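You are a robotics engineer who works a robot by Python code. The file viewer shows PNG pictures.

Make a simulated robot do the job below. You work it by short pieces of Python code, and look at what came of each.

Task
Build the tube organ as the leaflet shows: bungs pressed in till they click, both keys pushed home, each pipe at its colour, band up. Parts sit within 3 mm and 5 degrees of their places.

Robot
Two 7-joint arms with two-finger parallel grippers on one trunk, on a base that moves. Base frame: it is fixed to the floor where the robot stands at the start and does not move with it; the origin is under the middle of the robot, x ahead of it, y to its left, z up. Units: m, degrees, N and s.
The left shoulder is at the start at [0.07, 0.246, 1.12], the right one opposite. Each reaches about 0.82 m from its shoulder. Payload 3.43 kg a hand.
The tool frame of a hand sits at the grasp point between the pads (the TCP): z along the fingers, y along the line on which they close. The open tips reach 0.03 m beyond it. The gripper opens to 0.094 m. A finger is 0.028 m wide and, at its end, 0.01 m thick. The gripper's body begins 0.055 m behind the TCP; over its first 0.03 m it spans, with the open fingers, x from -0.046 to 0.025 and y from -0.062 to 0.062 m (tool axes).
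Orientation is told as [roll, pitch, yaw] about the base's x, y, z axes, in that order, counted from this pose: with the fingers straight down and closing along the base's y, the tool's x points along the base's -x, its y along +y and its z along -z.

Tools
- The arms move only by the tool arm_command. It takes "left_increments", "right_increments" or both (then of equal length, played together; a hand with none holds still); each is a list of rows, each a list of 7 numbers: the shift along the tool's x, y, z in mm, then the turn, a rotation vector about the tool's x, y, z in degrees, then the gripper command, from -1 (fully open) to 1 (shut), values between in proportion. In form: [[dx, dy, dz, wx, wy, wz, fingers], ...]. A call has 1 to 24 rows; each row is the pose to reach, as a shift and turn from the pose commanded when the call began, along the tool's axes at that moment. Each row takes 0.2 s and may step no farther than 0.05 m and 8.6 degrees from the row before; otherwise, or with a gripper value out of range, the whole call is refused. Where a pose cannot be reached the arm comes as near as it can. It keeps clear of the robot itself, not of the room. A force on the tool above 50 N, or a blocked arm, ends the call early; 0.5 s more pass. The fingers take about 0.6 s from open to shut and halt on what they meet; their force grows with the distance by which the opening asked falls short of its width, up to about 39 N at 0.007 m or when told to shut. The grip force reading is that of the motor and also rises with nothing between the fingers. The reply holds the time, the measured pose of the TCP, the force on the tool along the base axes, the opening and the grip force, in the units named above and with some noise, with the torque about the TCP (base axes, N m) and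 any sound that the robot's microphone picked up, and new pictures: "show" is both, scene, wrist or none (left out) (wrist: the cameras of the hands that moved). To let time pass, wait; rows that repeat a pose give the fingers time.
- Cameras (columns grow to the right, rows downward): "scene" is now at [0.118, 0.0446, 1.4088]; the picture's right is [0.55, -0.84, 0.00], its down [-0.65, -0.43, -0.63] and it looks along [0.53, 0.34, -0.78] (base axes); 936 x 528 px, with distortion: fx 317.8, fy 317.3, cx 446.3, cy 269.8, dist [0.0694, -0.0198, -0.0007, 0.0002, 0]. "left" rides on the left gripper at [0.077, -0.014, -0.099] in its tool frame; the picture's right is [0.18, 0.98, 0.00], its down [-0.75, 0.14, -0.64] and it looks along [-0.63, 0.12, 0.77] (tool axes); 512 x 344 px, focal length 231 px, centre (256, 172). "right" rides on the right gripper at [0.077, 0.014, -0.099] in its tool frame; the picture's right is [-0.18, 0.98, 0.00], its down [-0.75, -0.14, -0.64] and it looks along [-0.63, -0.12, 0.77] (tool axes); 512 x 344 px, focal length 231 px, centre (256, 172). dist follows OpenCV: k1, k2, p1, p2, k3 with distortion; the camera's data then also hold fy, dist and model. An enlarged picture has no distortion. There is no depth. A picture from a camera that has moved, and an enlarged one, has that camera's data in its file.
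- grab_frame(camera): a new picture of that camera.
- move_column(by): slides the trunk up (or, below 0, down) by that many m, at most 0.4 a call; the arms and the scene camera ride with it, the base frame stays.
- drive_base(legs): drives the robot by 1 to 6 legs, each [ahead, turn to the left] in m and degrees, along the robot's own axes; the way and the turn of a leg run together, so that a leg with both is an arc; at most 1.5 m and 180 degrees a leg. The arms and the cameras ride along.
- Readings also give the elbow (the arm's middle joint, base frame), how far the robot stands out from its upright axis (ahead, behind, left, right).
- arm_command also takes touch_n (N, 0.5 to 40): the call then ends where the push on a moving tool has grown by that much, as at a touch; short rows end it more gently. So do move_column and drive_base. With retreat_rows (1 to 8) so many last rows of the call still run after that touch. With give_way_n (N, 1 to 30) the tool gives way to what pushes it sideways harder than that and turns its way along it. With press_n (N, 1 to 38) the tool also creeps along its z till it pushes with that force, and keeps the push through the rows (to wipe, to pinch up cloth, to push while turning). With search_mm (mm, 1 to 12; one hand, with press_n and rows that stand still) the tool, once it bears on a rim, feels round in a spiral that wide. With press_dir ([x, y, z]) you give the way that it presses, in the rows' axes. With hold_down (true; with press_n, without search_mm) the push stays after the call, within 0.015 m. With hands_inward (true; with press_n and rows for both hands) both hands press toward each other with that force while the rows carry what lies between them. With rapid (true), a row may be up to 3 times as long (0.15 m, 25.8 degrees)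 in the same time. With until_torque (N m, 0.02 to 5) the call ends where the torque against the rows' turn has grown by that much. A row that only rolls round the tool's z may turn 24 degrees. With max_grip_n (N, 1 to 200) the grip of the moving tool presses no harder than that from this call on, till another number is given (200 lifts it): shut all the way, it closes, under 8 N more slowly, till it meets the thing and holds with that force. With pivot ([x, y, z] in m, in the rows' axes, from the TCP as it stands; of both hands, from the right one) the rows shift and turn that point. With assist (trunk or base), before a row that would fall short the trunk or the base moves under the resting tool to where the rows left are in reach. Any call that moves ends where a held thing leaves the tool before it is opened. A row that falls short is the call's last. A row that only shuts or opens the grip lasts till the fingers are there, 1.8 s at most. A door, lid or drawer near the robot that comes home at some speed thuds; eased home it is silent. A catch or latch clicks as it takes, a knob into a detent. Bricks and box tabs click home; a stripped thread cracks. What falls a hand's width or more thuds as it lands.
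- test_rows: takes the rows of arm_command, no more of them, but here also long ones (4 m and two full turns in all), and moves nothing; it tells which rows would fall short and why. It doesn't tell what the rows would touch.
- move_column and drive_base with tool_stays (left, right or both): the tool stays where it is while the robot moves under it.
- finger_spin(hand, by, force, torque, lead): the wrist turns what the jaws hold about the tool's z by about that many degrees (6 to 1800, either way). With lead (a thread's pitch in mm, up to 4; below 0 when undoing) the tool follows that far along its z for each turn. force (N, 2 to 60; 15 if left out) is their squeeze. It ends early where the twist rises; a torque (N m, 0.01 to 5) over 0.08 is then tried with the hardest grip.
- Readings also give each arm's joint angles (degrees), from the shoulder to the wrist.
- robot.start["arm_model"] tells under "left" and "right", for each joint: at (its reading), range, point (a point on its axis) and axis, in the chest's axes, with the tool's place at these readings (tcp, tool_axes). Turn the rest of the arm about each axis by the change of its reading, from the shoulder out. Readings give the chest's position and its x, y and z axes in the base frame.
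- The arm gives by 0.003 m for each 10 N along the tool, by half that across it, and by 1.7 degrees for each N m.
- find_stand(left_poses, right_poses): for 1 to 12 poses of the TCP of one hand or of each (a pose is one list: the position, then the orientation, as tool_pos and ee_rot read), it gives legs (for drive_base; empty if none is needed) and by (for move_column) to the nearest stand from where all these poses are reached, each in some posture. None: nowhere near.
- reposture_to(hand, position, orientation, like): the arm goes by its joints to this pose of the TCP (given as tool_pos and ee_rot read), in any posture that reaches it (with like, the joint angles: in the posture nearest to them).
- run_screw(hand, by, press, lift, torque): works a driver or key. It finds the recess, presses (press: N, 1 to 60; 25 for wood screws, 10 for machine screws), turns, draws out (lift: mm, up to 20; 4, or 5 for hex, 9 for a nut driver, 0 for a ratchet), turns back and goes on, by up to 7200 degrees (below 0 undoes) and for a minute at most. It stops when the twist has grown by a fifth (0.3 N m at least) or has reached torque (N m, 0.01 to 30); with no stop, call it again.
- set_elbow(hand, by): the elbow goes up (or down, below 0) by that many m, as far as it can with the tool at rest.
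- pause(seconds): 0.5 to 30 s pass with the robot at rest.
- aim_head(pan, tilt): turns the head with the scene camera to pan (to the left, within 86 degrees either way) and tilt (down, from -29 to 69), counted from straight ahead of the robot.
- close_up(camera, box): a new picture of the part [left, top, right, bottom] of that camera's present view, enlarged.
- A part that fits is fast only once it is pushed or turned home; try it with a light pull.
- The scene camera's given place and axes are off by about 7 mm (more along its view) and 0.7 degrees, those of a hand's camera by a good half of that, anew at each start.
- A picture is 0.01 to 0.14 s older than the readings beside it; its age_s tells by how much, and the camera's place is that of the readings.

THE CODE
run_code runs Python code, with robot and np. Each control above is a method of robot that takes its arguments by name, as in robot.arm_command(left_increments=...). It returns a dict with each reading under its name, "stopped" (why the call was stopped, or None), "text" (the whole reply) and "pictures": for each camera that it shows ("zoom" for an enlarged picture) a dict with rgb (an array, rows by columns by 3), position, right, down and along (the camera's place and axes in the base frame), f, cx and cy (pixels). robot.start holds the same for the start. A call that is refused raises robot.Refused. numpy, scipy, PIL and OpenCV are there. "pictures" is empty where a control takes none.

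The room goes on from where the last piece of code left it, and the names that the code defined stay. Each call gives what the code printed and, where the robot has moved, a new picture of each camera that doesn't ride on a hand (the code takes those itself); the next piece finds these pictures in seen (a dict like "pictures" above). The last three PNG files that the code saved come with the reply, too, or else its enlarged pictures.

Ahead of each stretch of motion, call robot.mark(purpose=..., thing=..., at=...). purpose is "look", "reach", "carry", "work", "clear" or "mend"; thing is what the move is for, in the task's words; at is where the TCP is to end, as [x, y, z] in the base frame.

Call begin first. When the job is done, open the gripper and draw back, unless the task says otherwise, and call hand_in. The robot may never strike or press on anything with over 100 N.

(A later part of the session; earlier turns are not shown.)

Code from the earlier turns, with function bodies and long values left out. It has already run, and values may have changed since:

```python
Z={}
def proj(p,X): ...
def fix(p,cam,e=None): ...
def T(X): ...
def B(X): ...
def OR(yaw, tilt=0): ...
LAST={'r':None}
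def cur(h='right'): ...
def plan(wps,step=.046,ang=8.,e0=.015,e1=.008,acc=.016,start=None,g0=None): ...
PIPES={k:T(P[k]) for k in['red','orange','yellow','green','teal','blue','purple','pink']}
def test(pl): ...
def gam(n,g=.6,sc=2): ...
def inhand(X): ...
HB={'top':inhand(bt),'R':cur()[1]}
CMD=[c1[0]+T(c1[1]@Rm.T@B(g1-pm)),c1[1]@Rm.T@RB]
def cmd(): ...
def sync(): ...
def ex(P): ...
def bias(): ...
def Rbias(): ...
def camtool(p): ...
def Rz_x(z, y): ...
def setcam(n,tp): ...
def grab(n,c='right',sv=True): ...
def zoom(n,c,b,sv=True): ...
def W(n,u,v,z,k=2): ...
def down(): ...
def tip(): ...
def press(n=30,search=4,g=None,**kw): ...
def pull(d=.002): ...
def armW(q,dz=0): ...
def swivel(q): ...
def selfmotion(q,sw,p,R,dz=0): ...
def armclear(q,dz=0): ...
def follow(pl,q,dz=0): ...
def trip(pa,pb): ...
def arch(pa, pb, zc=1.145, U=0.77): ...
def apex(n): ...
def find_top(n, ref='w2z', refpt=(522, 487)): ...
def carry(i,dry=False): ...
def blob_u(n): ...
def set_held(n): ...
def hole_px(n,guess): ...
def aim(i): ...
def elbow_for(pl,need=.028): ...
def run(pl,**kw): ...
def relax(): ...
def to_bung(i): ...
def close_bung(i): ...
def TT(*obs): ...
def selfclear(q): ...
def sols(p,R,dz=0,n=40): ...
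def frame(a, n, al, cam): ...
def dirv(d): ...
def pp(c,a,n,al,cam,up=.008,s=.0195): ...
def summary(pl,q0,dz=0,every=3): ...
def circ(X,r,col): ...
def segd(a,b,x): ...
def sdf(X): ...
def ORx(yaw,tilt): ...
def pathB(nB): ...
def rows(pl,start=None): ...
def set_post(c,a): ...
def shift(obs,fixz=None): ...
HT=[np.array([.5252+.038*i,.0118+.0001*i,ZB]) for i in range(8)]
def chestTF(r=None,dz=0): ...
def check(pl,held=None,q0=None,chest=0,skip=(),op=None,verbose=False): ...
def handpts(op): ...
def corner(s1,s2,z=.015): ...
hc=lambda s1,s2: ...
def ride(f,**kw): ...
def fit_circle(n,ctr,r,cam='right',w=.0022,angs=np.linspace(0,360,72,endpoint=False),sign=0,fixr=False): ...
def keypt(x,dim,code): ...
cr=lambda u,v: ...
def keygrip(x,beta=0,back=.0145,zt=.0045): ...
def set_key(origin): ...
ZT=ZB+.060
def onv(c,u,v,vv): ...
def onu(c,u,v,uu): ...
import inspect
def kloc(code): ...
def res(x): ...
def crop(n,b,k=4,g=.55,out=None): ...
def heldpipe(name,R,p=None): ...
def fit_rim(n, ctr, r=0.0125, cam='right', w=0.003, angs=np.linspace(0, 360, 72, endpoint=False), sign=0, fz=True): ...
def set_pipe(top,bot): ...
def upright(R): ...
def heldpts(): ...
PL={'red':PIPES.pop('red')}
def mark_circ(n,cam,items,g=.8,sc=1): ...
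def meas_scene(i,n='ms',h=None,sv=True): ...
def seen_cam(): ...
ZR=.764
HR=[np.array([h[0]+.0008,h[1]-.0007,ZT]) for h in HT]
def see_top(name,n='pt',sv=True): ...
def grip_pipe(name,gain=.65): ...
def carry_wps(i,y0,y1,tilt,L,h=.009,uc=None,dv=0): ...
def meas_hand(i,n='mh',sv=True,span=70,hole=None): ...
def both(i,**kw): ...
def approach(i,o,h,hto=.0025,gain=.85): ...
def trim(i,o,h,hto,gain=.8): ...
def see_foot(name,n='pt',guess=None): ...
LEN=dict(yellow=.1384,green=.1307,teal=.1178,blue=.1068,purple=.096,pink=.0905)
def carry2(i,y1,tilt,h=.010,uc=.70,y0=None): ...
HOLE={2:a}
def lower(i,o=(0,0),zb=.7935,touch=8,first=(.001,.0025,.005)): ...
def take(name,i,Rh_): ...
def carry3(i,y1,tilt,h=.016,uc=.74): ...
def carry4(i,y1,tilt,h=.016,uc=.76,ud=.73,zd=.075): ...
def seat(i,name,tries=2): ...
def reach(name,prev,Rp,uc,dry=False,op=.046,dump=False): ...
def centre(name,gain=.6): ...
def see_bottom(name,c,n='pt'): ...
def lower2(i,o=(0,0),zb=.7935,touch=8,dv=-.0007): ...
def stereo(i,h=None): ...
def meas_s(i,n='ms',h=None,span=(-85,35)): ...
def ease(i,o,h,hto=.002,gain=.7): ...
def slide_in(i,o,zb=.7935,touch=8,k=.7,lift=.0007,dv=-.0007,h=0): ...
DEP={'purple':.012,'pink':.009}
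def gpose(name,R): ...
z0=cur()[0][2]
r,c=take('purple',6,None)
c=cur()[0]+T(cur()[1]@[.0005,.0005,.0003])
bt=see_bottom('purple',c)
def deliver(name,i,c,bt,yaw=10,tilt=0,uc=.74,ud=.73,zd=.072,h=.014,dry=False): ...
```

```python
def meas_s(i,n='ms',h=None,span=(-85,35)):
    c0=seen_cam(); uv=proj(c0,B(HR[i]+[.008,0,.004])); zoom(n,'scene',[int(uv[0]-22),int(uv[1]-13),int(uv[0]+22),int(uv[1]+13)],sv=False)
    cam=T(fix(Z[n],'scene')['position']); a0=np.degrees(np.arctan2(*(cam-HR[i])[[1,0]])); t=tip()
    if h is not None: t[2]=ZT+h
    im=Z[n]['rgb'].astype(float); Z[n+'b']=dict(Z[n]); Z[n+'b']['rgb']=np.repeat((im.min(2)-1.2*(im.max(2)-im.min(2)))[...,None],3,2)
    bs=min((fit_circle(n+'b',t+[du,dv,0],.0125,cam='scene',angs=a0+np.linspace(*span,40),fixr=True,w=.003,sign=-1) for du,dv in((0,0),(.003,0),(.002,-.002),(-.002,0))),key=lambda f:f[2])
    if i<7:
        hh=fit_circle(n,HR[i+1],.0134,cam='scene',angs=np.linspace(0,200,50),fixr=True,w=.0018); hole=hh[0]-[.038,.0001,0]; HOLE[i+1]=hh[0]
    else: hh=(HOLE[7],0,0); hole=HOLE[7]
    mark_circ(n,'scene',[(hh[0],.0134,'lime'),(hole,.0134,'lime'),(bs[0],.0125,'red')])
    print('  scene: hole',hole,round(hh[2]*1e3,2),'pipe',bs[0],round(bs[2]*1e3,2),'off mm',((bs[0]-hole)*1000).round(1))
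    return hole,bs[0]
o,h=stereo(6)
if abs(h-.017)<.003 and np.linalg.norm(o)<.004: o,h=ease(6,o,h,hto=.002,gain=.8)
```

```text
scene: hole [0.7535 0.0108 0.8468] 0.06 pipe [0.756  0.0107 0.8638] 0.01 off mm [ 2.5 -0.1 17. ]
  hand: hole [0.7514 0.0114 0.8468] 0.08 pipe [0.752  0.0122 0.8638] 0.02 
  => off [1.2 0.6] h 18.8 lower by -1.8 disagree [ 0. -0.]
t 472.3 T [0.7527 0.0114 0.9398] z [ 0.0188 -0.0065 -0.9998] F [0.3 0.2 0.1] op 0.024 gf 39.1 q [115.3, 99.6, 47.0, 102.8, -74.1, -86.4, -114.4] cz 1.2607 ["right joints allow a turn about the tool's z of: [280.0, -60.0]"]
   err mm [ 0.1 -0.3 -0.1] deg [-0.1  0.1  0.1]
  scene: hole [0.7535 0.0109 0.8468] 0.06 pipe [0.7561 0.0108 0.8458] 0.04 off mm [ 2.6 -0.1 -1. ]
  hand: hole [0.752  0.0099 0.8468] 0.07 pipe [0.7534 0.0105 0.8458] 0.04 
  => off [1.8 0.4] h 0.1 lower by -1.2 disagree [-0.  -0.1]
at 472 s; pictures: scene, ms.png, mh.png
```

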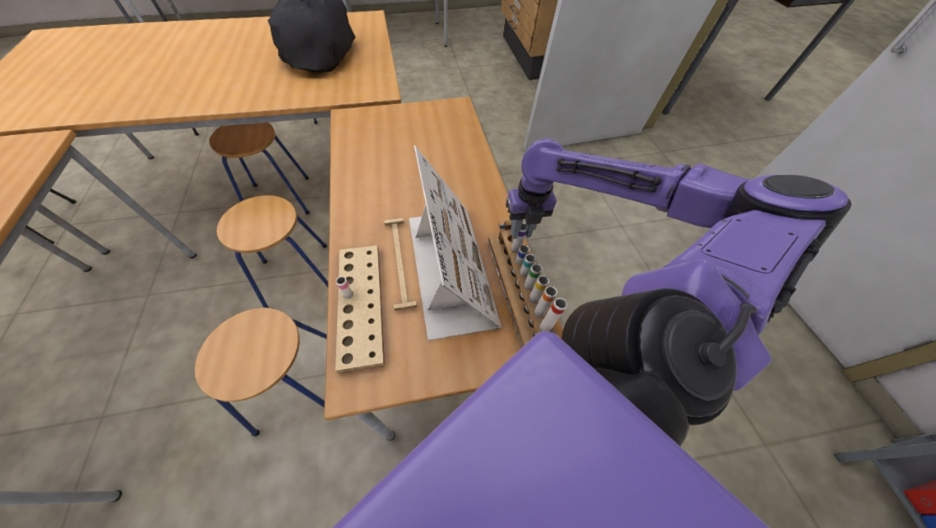

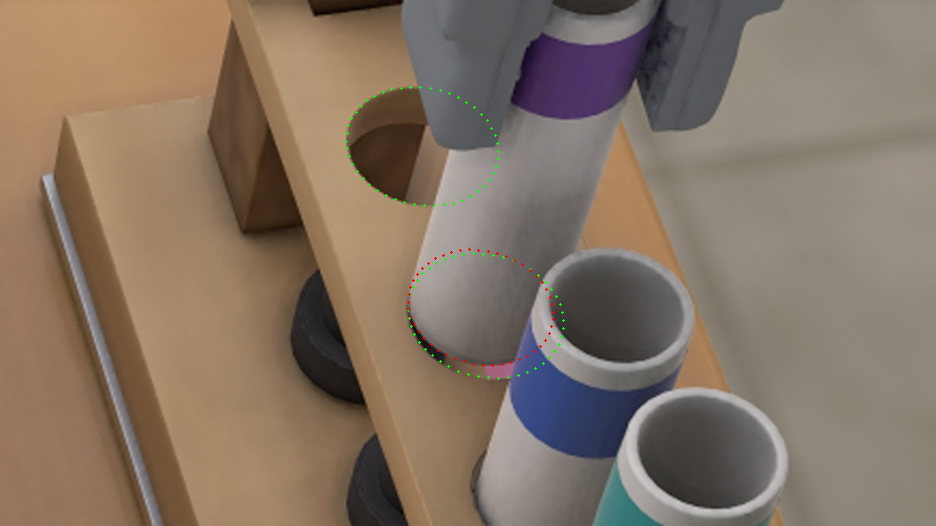

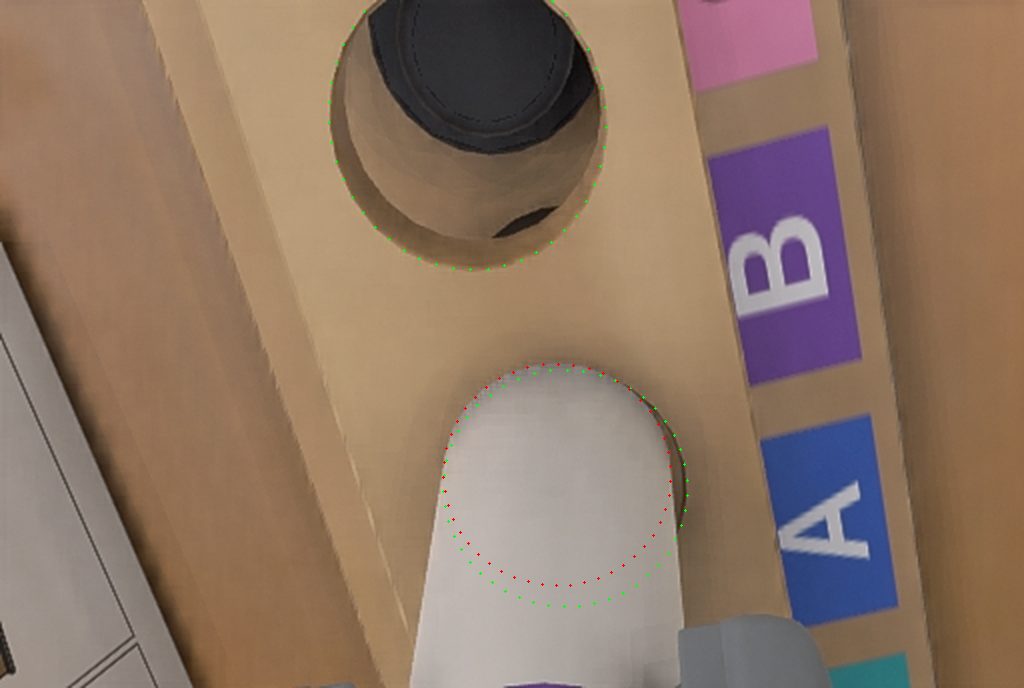

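```python
HB['top']=inhand(HR[6]+[o[0],o[1],h]); t0,Rc=cmd(); d=np.r_[-o*.65,.0005]
run([(t0+d*[.5,.5,1],Rc,1.),(t0+d,Rc,1.)]); o,h=stereo(6)
if np.linalg.norm(o)<.0012:
    r=slide_in(6,o,touch=7,k=.5,lift=0,dv=-.0004,h=max(h,0))
    if abs(tip()[2]-ZT)<.004: o,h=stereo(6)
    else: zoom('ms2','scene',[497,228,547,278]); gam('ms2',g=.6,sc=1); zoom('b1','right',[150,20,350,220],sv=False); gam('b1',g=.7)
```

```text
t 472.9 T [0.7525 0.0106 0.9407] z [ 0.0207 -0.0049 -0.9998] F [ 0.6 -0.1 -0.2] op 0.024 gf 39.3 q [115.3, 100.0, 47.1, 103.1, -74.3, -86.5, -114.5] cz 1.2607 ["right joints allow a turn about the tool's z of: [280.0, -60.0]"]
   err mm [ 1.2 -0.9  0.3] deg [ 0.  -0.   0.2]
  scene: hole [0.7535 0.0109 0.8468] 0.06 pipe [0.7535 0.0113 0.8479] 0.04 off mm [0.  0.4 1.1]
  hand: hole [0.7529 0.0098 0.8468] 0.08 pipe [0.7538 0.0098 0.8479] 0.04 
  => off [0.6 0.1] h 0.2 lower by 0.8 disagree [-0. -0.]
t 474.6 T [0.752  0.0111 0.9391] z [ 0.0172 -0.0047 -0.9998] F [-0.9 -0.4  0.1] op 0.024 gf 38.9 q [115.2, 99.9, 47.1, 103.1, -74.2, -86.5, -114.5] cz 1.2606 ["right joints allow a turn about the tool's z of: [280.0, -60.0]", "stopped in row 6 (right hand): the force on the tool changed by as much as was asked; the commanded pose now lies on the row's line, as far along as the tool got"]
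   err mm [ 1.   0.1 52.3] deg [0.  0.2 0.1]
  tip [0.7538 0.0124 0.8454] [-0.2  0.7 -1.4] [-0.01, 0.03, 0.01]
  scene: hole [0.754  0.0107 0.8468] 0.06 pipe [0.7544 0.0102 0.8454] 0.06 off mm [ 0.4 -0.6 -1.4]
  hand: hole [0.7525 0.0107 0.8468] 0.09 pipe [0.7526 0.0105 0.8454] 0.05 
  => off [ 0.2 -0.3] h -1.1 lower by -0.3 disagree [-0.1 -0.2]
at 475 s; pictures: scene, ms.png, mh.png
```

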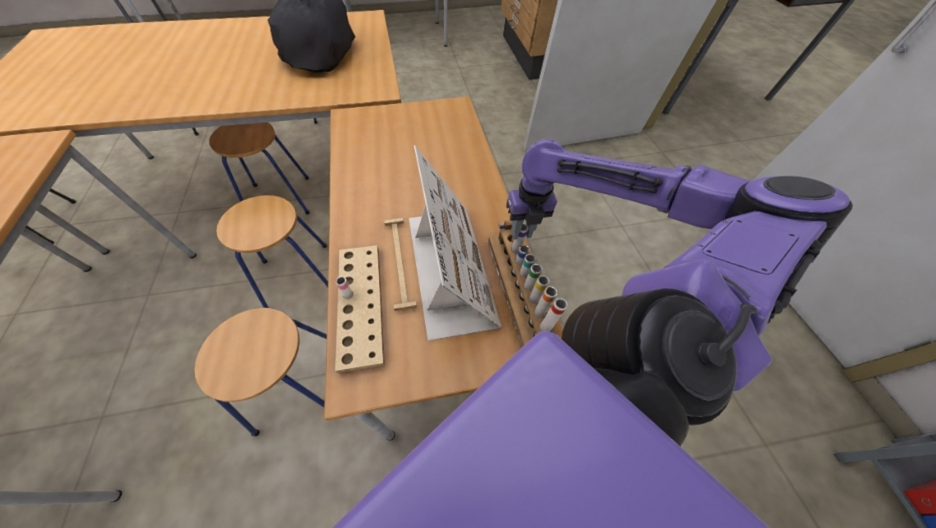

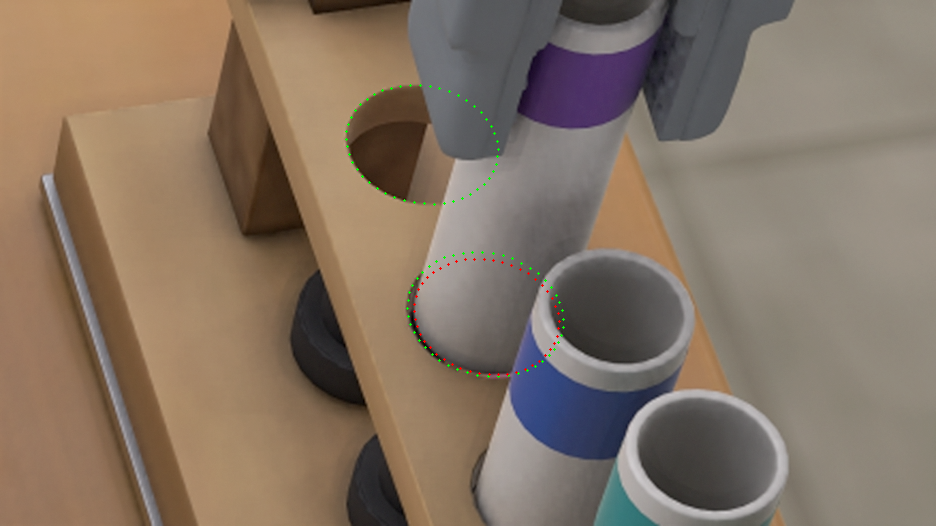

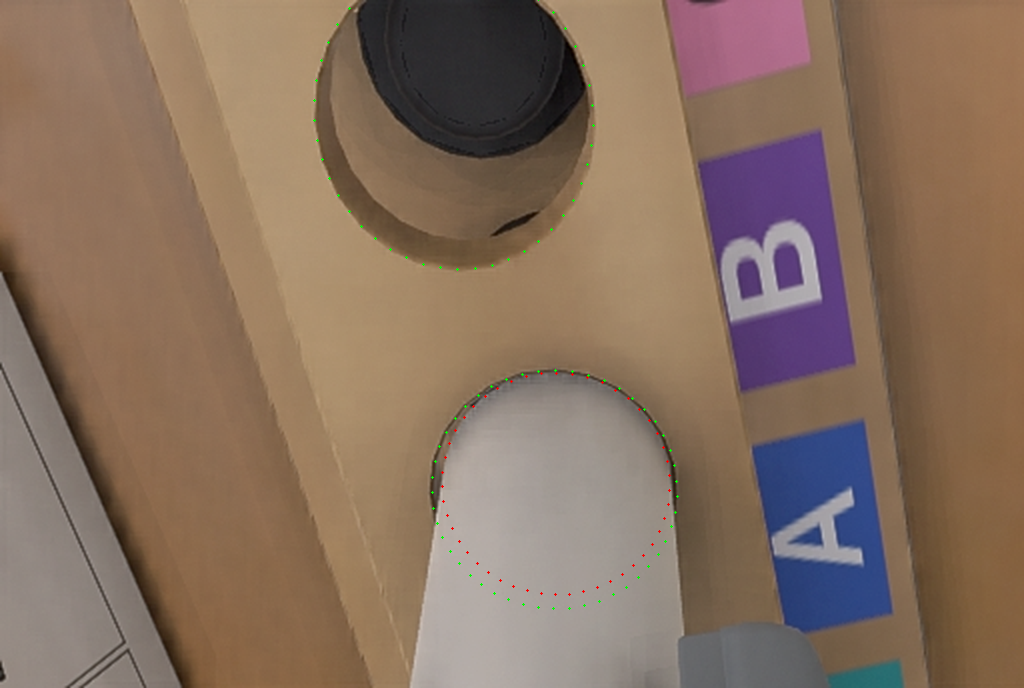

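```python
r=slide_in(6,o,touch=8,k=.5,lift=0,dv=-.0003,h=h)
if abs(tip()[2]-ZT)<.004: o,h=stereo(6)
else:
    seat(6,'purple'); zoom('ms2','scene',[497,228,547,278]); gam('ms2',g=.6,sc=1); zoom('b1','right',[150,20,350,220],sv=False); gam('b1',g=.7)
```

```text
t 478.1 T [0.7516 0.0118 0.8913] z [ 0.0188 -0.0064 -0.9998] F [ 0.4 -0.2  4.8] op 0.024 gf 38.7 q [112.2, 93.9, 39.6, 98.5, -77.1, -72.5, -118.6] cz 1.2602 ["right joints allow a turn about the tool's z of: [290.0, -50.0]"]
   err mm [-0.3  0.8  4.5] deg [-0.1 -0.1  0.3]
  tip [0.7539 0.0119 0.798 ] [ -0.1   0.2 -48.8] [-0.07, 0.08, -0.05]
at 478 s; pictures: scene, ms2.png, b1.png
```

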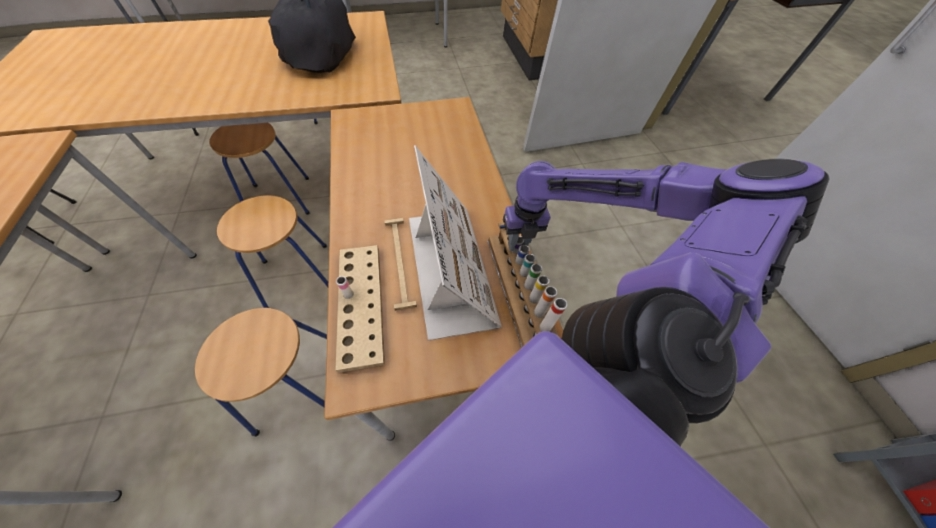

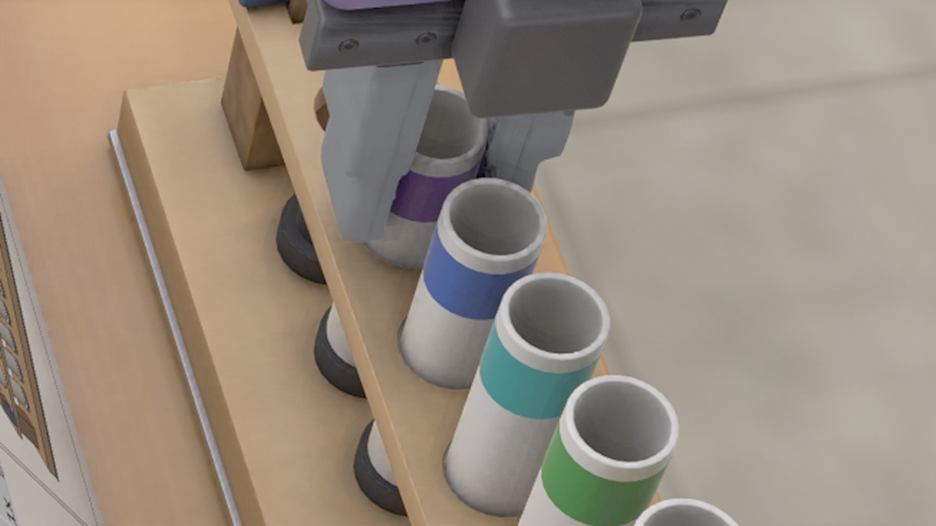

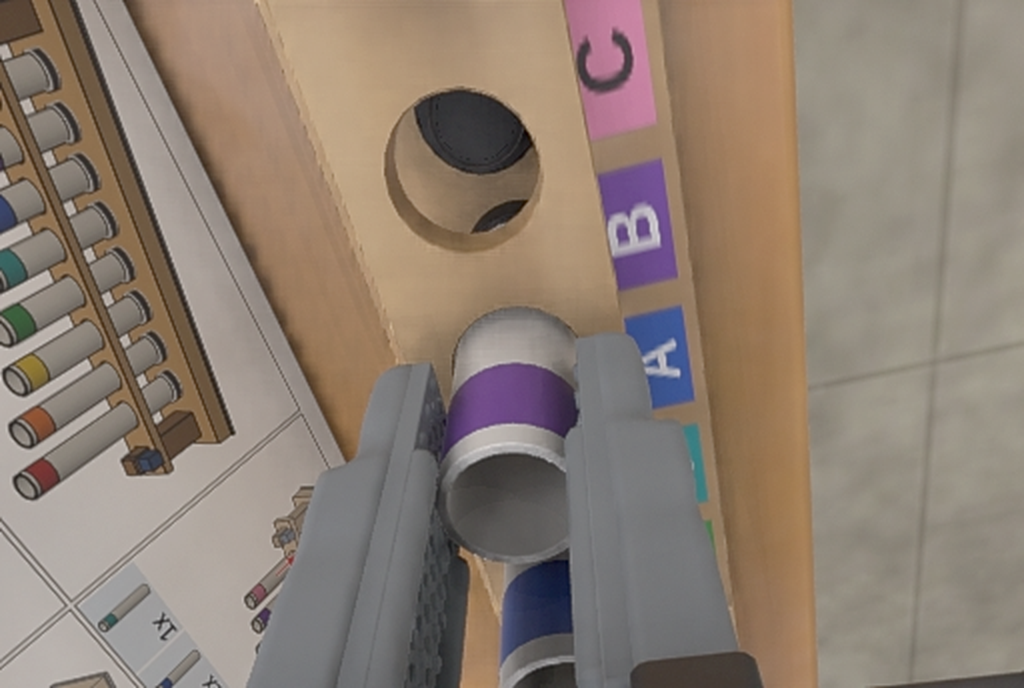

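```python
PIPES['purple*']=np.array([HT[6][0],HT[6][1],.891]); PIPES['pink']=np.array([.7340,.4733,.854])
r=reach('pink','purple',OR(176,0),.745)
```

```text
20 rows; close: {'pink': (0.011, 19), 'teal*': (0.034, 0), 'blue*': (0.019, 1), 'purple*': (0.009, 2), 'rail': (0.012, 1)} d 0.407 0.578 ikerr 0.0001 qend [ 82.  15.  62.  56. -59. -71. -86.] maxdq 9.0
every row is in reach arm-leaflet 0.073
t 478.9 T [0.7516 0.0118 0.8909] z [ 0.0171 -0.0063 -0.9998] F [-0.7  0.4 -0.1] op 0.0459 gf 0.1 q [112.2, 93.9, 39.6, 98.6, -77.1, -72.7, -118.4] cz 1.2598 ["right joints allow a turn about the tool's z of: [290.0, -50.0]"]
   err mm [-0.3  0.8  2.1] deg [-0.1  0.   0.3]
t 483.7 T [0.7325 0.4745 0.8574] z [ 0.0103 -0.0024 -0.9999] F [-0.   0.5 -0.5] op 0.0459 gf 0.1 q [83.0, 14.8, 60.3, 57.6, -59.3, -70.4, -84.7] cz 1.2599 ["right joints allow a turn about the tool's z of: [300.0, -90.0]"]
   err mm [-1.5  1.2  0.4] deg [-0.1 -0.6  0.3]
  top [0.7328 0.4734 0.8527] 0.06 at known height [0.7337 0.4731 0.854 ] 0.12 in hand [0.0011 0.0013 0.0214]
  grip point in hand [ 0.1  1.1 22.7]
at 484 s; pictures: scene, pt.png
```

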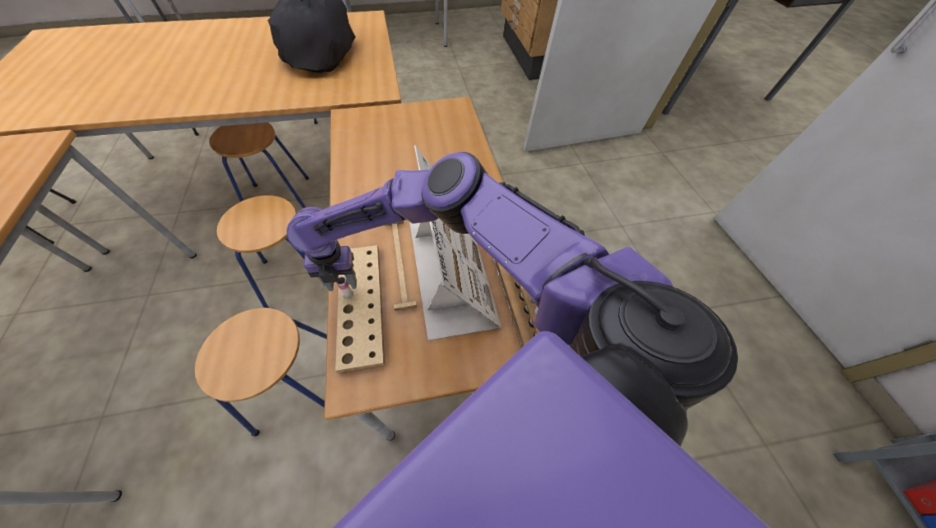

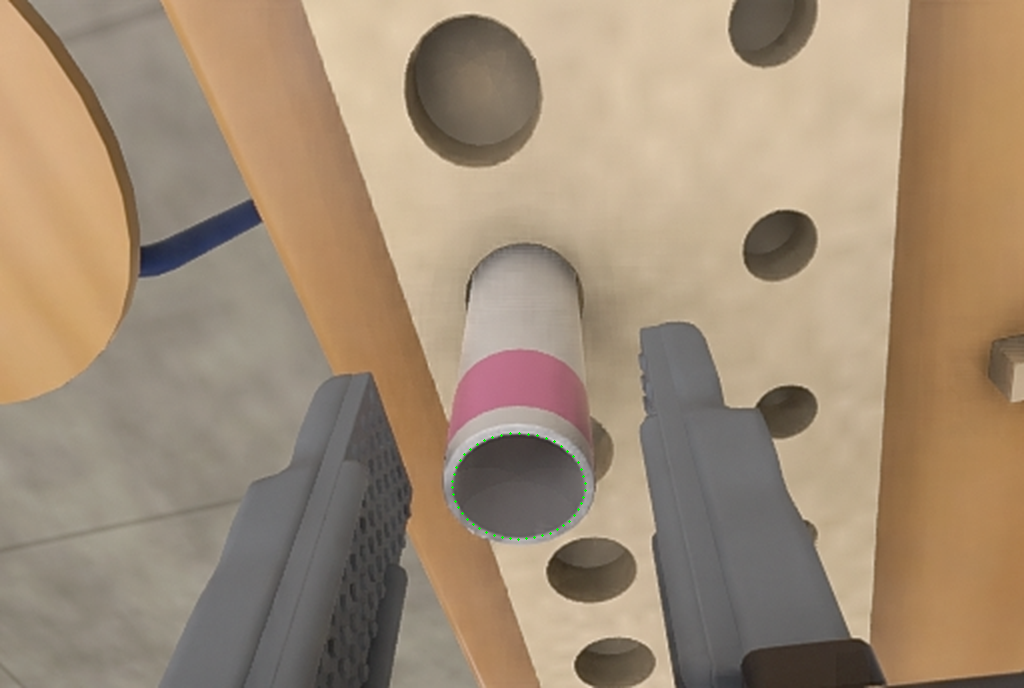

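```python
a0=inhand(PIPES['pink']); a0[1]=.0005; z0=cur()[0][2]; LEN['pink']=.0895
r,c_=take('pink',7,None); c=cur()[0]+T(cur()[1]@a0); bt=see_bottom('pink',c); print(c,c_,cur()[0][2]-z0+ZR)
```

```text
t 484.2 T [0.7326 0.4746 0.8573] z [ 0.0102 -0.0042 -0.9999] F [-0.3 -0.3  0.3] op 0.0237 gf 39.0 q [82.9, 14.7, 60.3, 57.5, -59.3, -70.4, -84.8] cz 1.2599 ["right joints allow a turn about the tool's z of: [300.0, -90.0]"]
  top [0.7372 0.4743 0.8592] 0.51 at known height [0.7326 0.4761 0.8527] 0.74 in hand [-0.0003 -0.0015  0.0226]
t 485.8 T [0.7328 0.4736 0.8836] z [ 0.0103 -0.0024 -0.9999] F [ 0.5 -0.1 -0.3] op 0.024 gf 38.9 q [85.1, 17.0, 62.2, 61.3, -59.7, -73.2, -82.4] cz 1.2615 ["right joints allow a turn about the tool's z of: [300.0, -90.0]"]
   err mm [-1.2  0.3  2.6] deg [-0.1 -0.6  0.3]
  top [0.7367 0.4735 0.8843] 0.46 at known height [0.7376 0.4732 0.8855] 0.48 in hand [0.0046 0.0001 0.0161]
  slip mm [-0.8 -0.2  1.2] None
  bottom (array([0.7319, 0.4728, 0.7894]), 0.0125, 5.74524280100323e-05)
[0.7331 0.4731 0.8789] [0.7367 0.4735 0.8843] 0.7902
at 486 s; pictures: scene, pt.png
```

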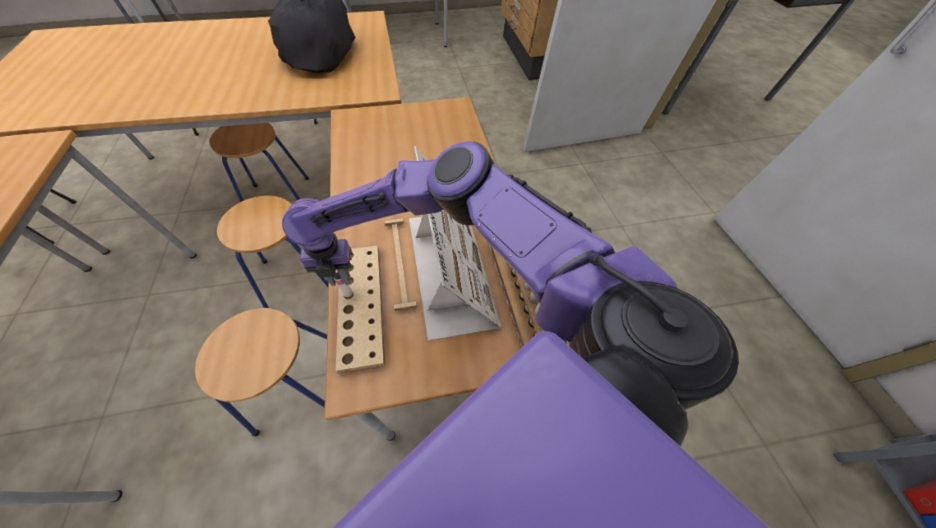

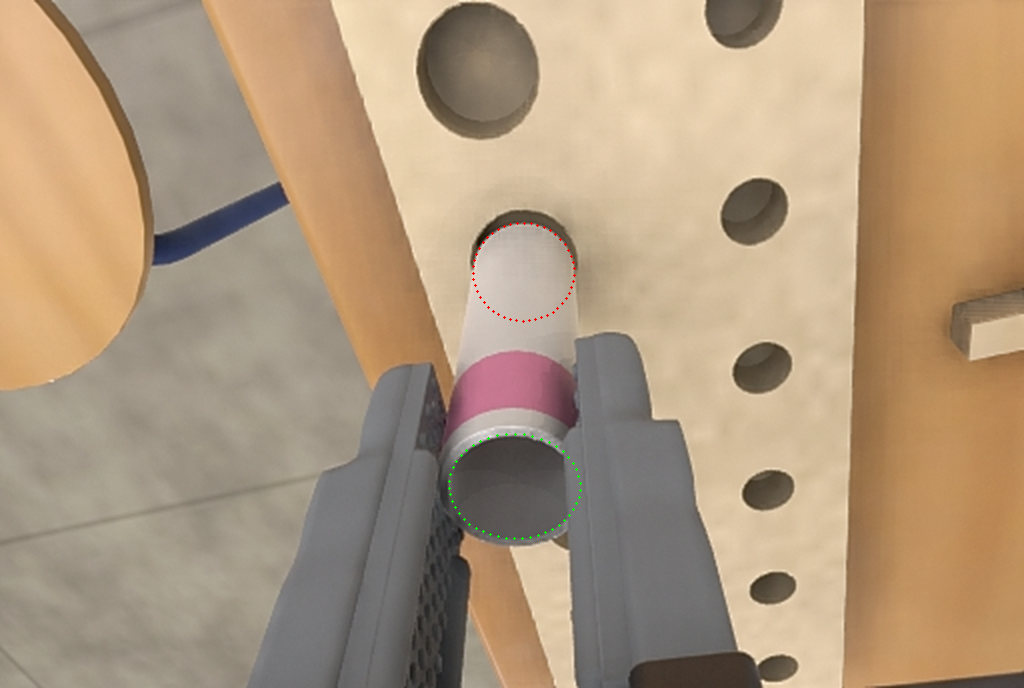

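```python
src=inspect.getsource(stereo).replace("hh=fit_circle(n,HR[i],.0134,angs=a0+np.linspace(-70,70,40),fixr=True,w=.002)","hh=fit_circle(n,HR[i]-[.001,.0005,0],.0134,angs=a0+np.linspace(-80,80,40),fixr=True,w=.003,sign=1)")
exec(src)
bt[2]=.790; bt[0]+=.0002
o,h=deliver('pink',7,c,bt,yaw=176,tilt=0,uc=.76,ud=.78,zd=.062,h=.014)
```

```text
18 rows; close: {'leaf': (0.027, 9), 'purple*': (0.014, 17), 'postF': (0.014, 16), 'rail': (0.014, 17), 'keyF': (0.022, 16)} d 0.439 0.563 ikerr 0.0002 qend [ 113.   92.   49.   94.  -69.  -84. -118.] maxdq 7.0
every row is in reach
  j1 max 125.0 end [ 113.   92.   49.   94.  -69.  -84. -118.] sw 79 arm-leaf 0.098
t 490.0 T [0.7919 0.0116 0.9557] z [ 0.0247  0.0036 -0.9997] F [ 0.1 -0.3  0.2] op 0.024 gf 38.5 q [118.2, 92.6, 44.5, 94.3, -68.7, -84.9, -118.6] cz 1.2611 ["right joints allow a turn about the tool's z of: [290.0, -50.0]"]
   err mm [ 0.2 -0.8  1.3] deg [ 0.2 -0.2  0.3]
[ 0.5146 -0.4577 15.2749]
  scene: hole [0.792  0.0108 0.8468] 0.0 pipe [0.7942 0.0119 0.8621] 0.02 off mm [ 2.2  1.1 15.3]
  hand: hole [0.7895 0.0106 0.8468] 0.15 pipe [0.7925 0.0114 0.8621] 0.03 
  => off [2.7 0.9] h 14.6 lower by 0.7 disagree [-0.  -0.1]
at 490 s; pictures: scene, pt.png, ms.png, mh.png
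```

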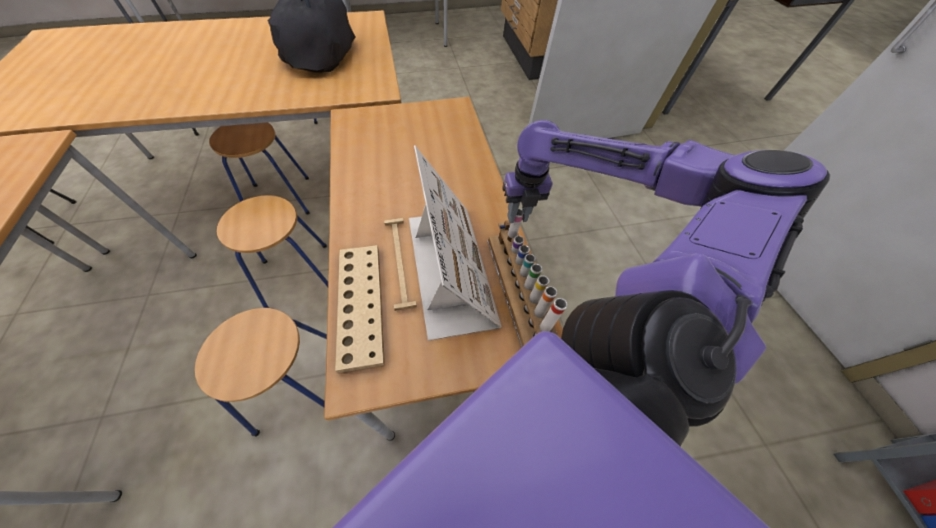

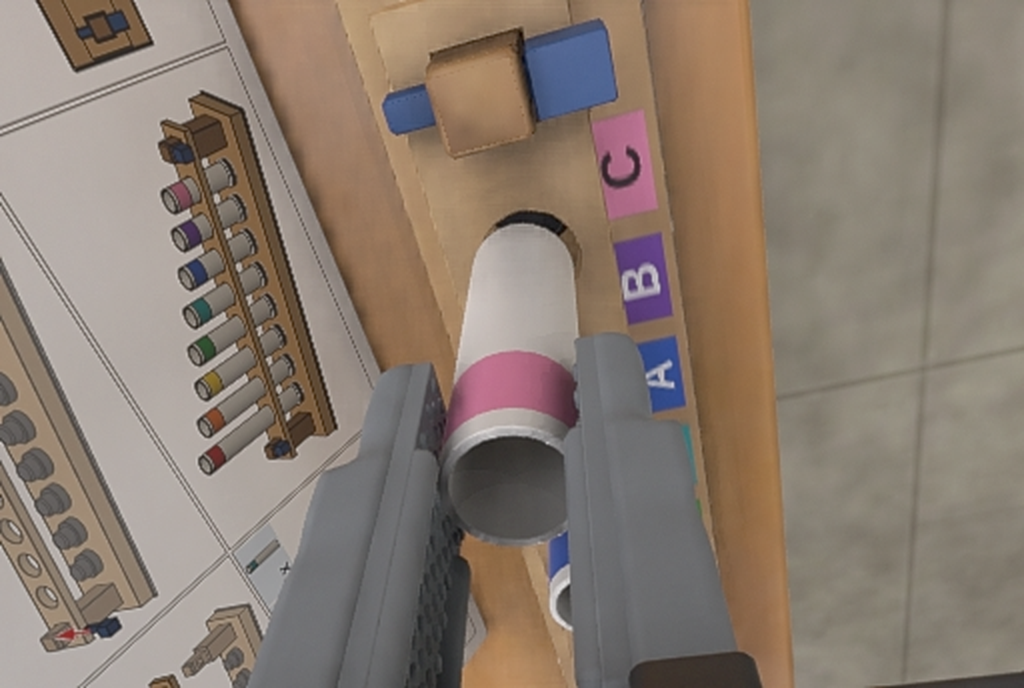

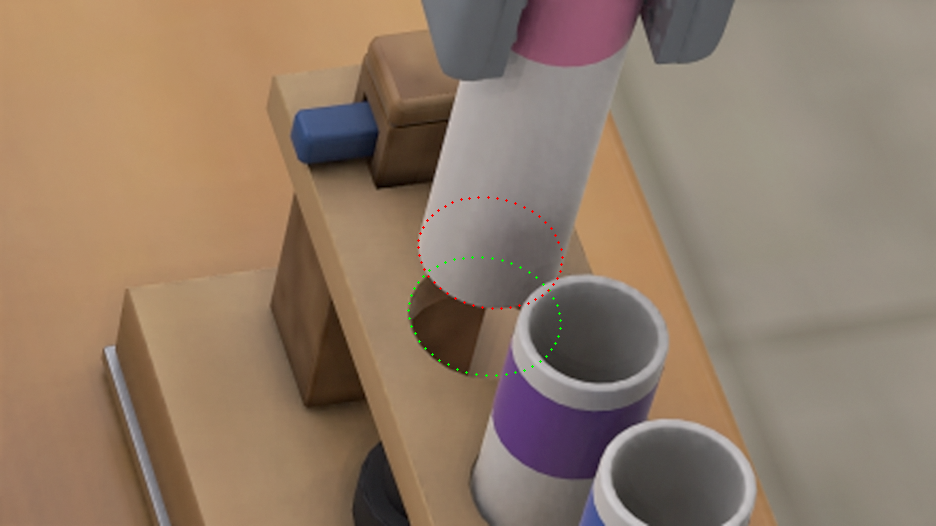

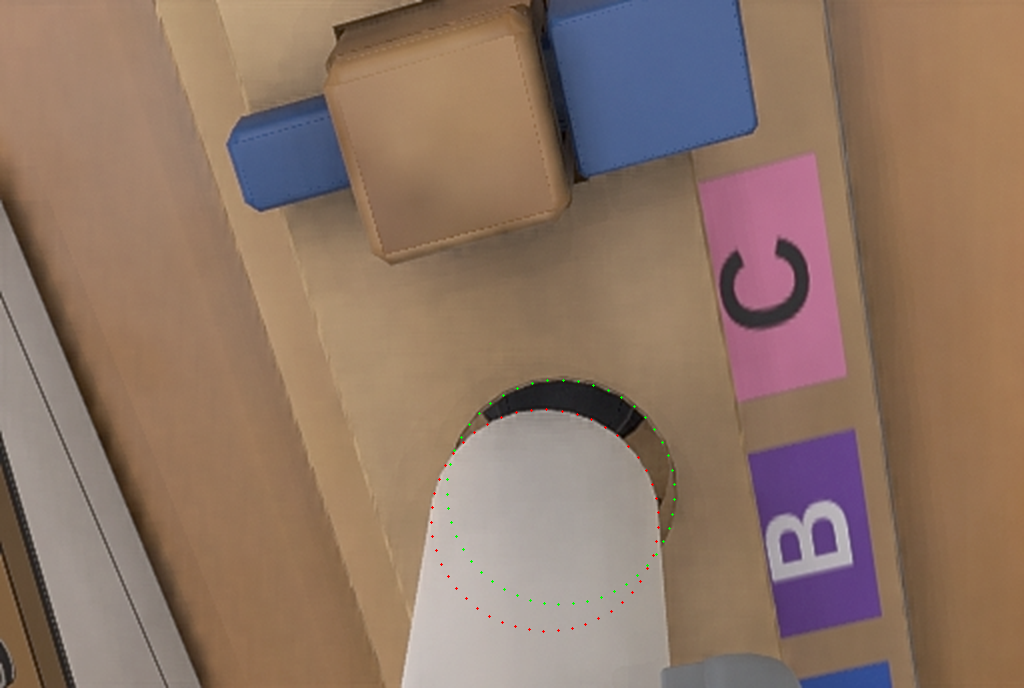

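```python
o,h=ease(7,o,h,hto=.003,gain=.9)
```

```text
t 491.1 T [0.7895 0.0118 0.9458] z [ 0.0247  0.0036 -0.9997] F [0.2 0.1 0.4] op 0.024 gf 39.1 q [117.4, 92.4, 43.4, 94.1, -69.5, -82.4, -119.5] cz 1.2611 ["right joints allow a turn about the tool's z of: [290.0, -50.0]"]
   err mm [0.3 0.3 3. ] deg [ 0.2 -0.2  0.2]
  scene: hole [0.792  0.0108 0.8468] 0.0 pipe [0.7913 0.0108 0.8515] 0.01 off mm [-0.7  0.   4.7]
  hand: hole [0.7896 0.0122 0.8468] 0.16 pipe [0.7899 0.0118 0.8515] 0.01 
  => off [-0.  -0.3] h 3.8 lower by 0.9 disagree [-0.  -0.1]
at 491 s; pictures: scene, ms.png, mh.png
```

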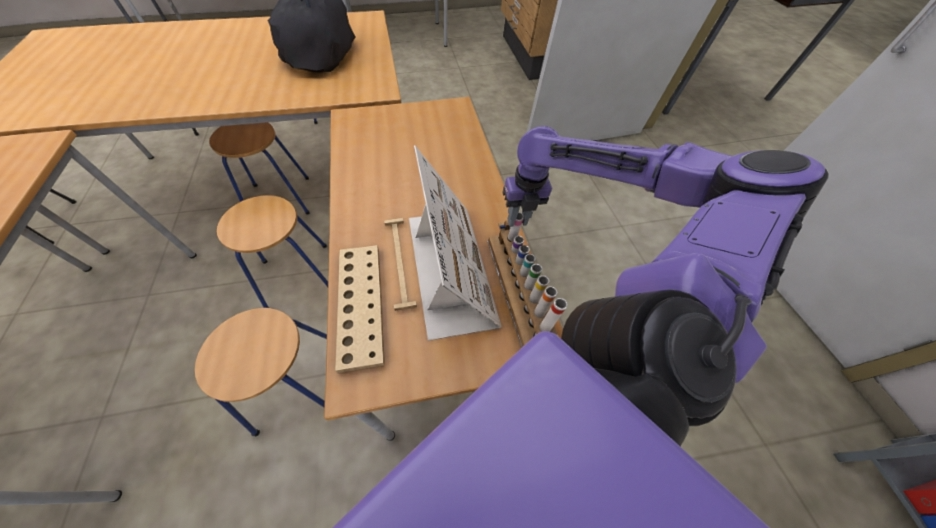

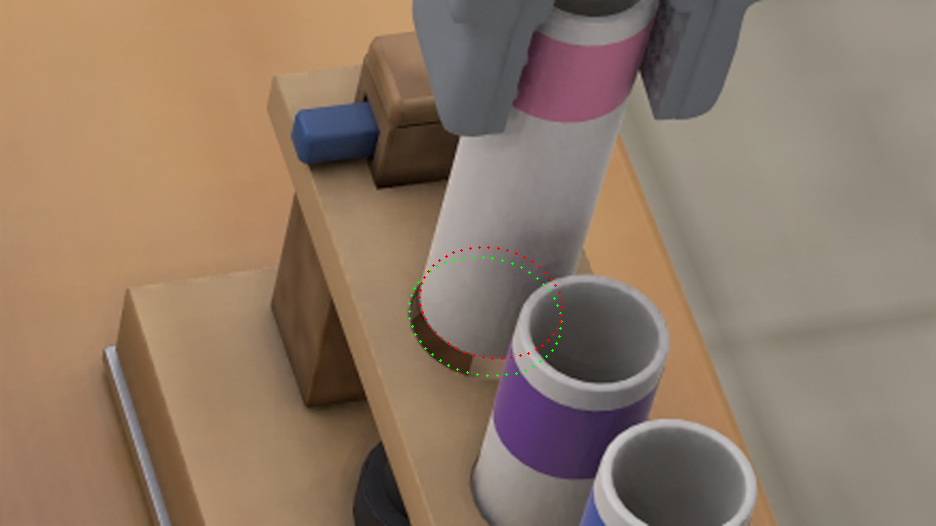

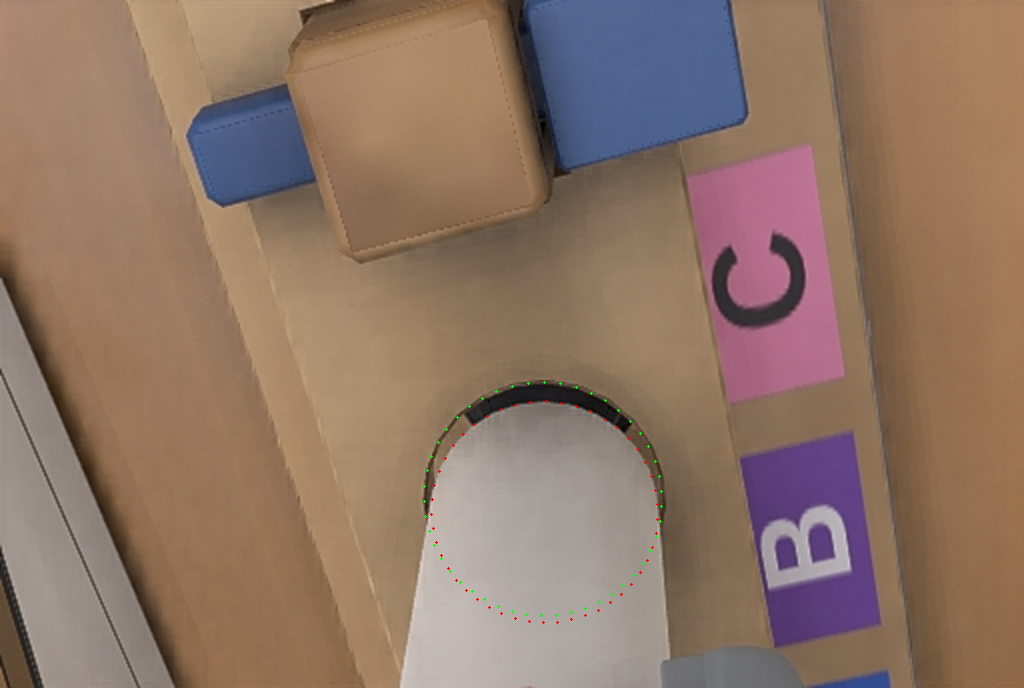

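```python
HB['top']=inhand(HR[7]+[o[0],o[1],h])
r=lower2(7,(0,0),touch=8,dv=0)
if abs(tip()[2]-ZT)<.004: o,h=stereo(7)
else:
    seat(7,'pink'); zoom('ms2','scene',[492,215,542,265]); gam('ms2',g=.6,sc=1); zoom('b1','right',[150,0,350,200],sv=False); gam('b1',g=.7)
```

```text
t 492.5 T [0.7887 0.0096 0.9407] z [ 0.0263  0.0018 -0.9997] F [0.2 0.7 0.7] op 0.024 gf 39.1 q [117.2, 92.3, 42.8, 94.2, -70.2, -81.4, -119.6] cz 1.261 ["right joints allow a turn about the tool's z of: [290.0, -50.0]", "stopped in row 5 (right hand): the force on the tool changed by as much as was asked; the commanded pose now lies on the row's line, as far along as the tool got"]
   err mm [-0.5 -1.9 55. ] deg [ 0.1 -0.3  0.3]
  tip [0.7913 0.0091 0.8455] [-0.7 -2.7 -1.3] [0.03, -0.02, 0.01]
  scene: hole [0.792  0.0108 0.8468] 0.0 pipe [0.7917 0.0099 0.8455] 0.01 off mm [-0.3 -0.9 -1.3]
  hand: hole [0.7906 0.0097 0.8468] 0.13 pipe [0.7891 0.0095 0.8455] 0.03 
  => off [-1.1 -0.4] h -0.2 lower by -1.1 disagree [-0.1 -0.1]
at 493 s; pictures: scene, ms.png, mh.png
```

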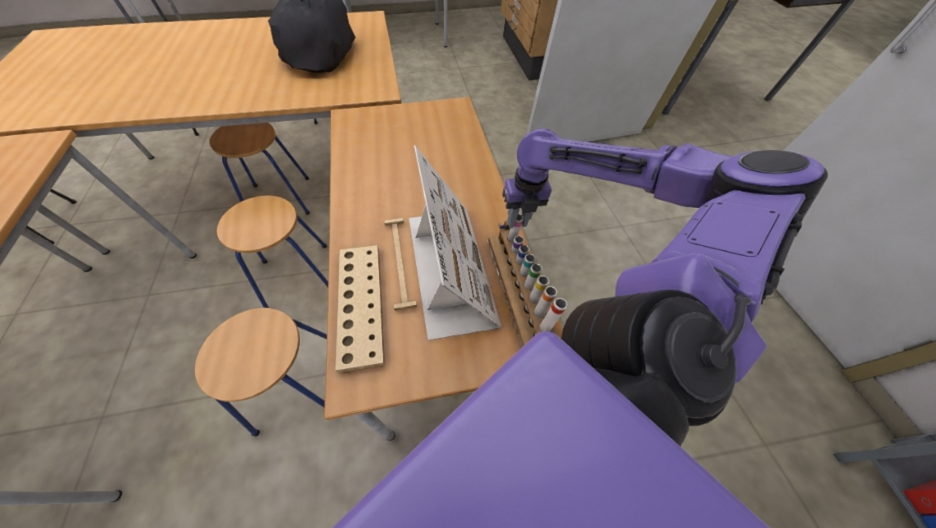

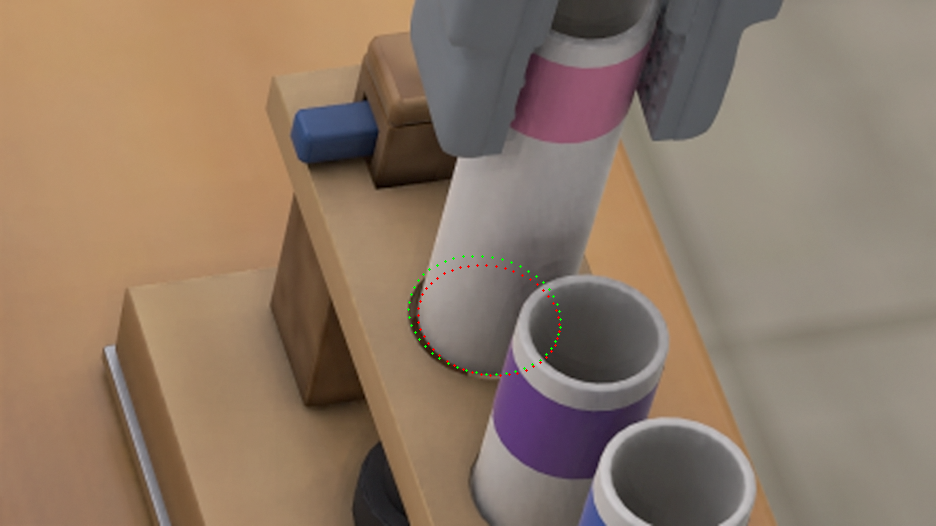

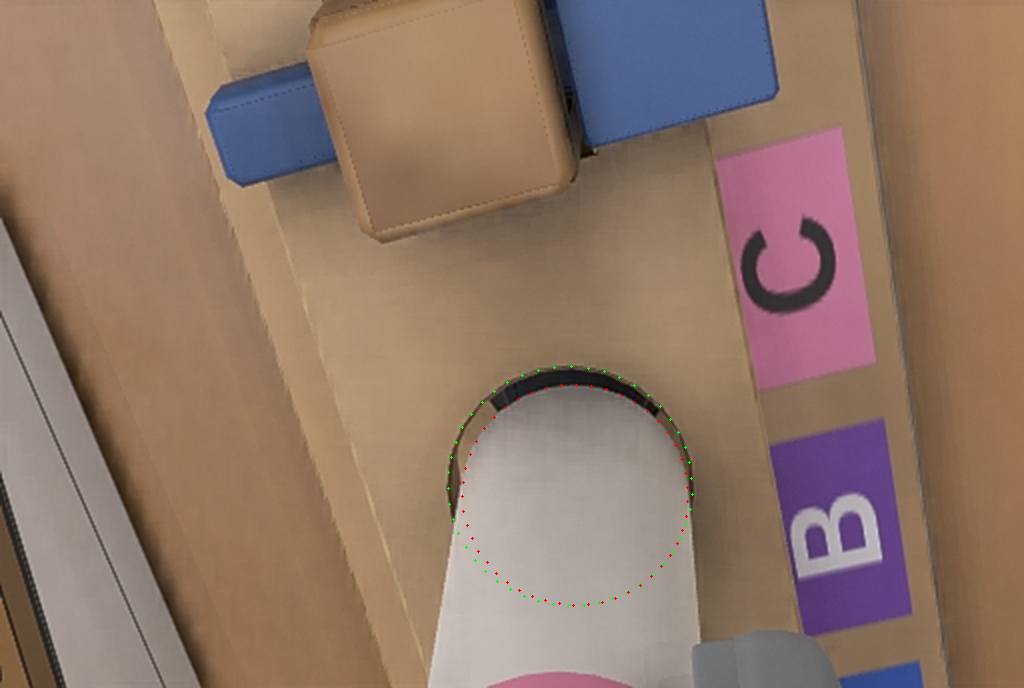

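```python
r=slide_in(7,o,touch=8,k=.8,lift=.0008,dv=0,h=0)
if abs(tip()[2]-ZT)<.004: o,h=stereo(7)
else:
    seat(7,'pink'); zoom('ms2','scene',[492,215,542,265]); gam('ms2',g=.6,sc=1); zoom('b1','right',[150,0,350,200],sv=False); gam('b1',g=.7)
```

```text
t 494.4 T [0.7918 0.0124 0.9397] z [ 0.023   0.0037 -0.9997] F [ 0.7 -0.2  0.4] op 0.024 gf 39.4 q [117.2, 91.6, 42.6, 93.8, -69.6, -81.3, -119.7] cz 1.2602 ["right joints allow a turn about the tool's z of: [290.0, -50.0]", "stopped in row 7 (right hand): the force on the tool changed by as much as was asked; the commanded pose now lies on the row's line, as far along as the tool got"]
   err mm [ 2.3  2.5 52.3] deg [ 0.1  0.2 -0.1]
  tip [0.7937 0.0144 0.8458] [ 1.7  2.6 -1. ] [0.03, 0.04, -0.01]
  scene: hole [0.792  0.0108 0.8468] 0.0 pipe [0.7939 0.0117 0.8458] 0.05 off mm [ 1.8  0.8 -1. ]
  hand: hole [0.7924 0.0125 0.8468] 0.31 pipe [0.7922 0.0124 0.8458] 0.06 
  => off [0.6 0.5] h 0.2 lower by -1.2 disagree [0.7 1.5]
at 494 s; pictures: scene, ms.png, mh.png
```

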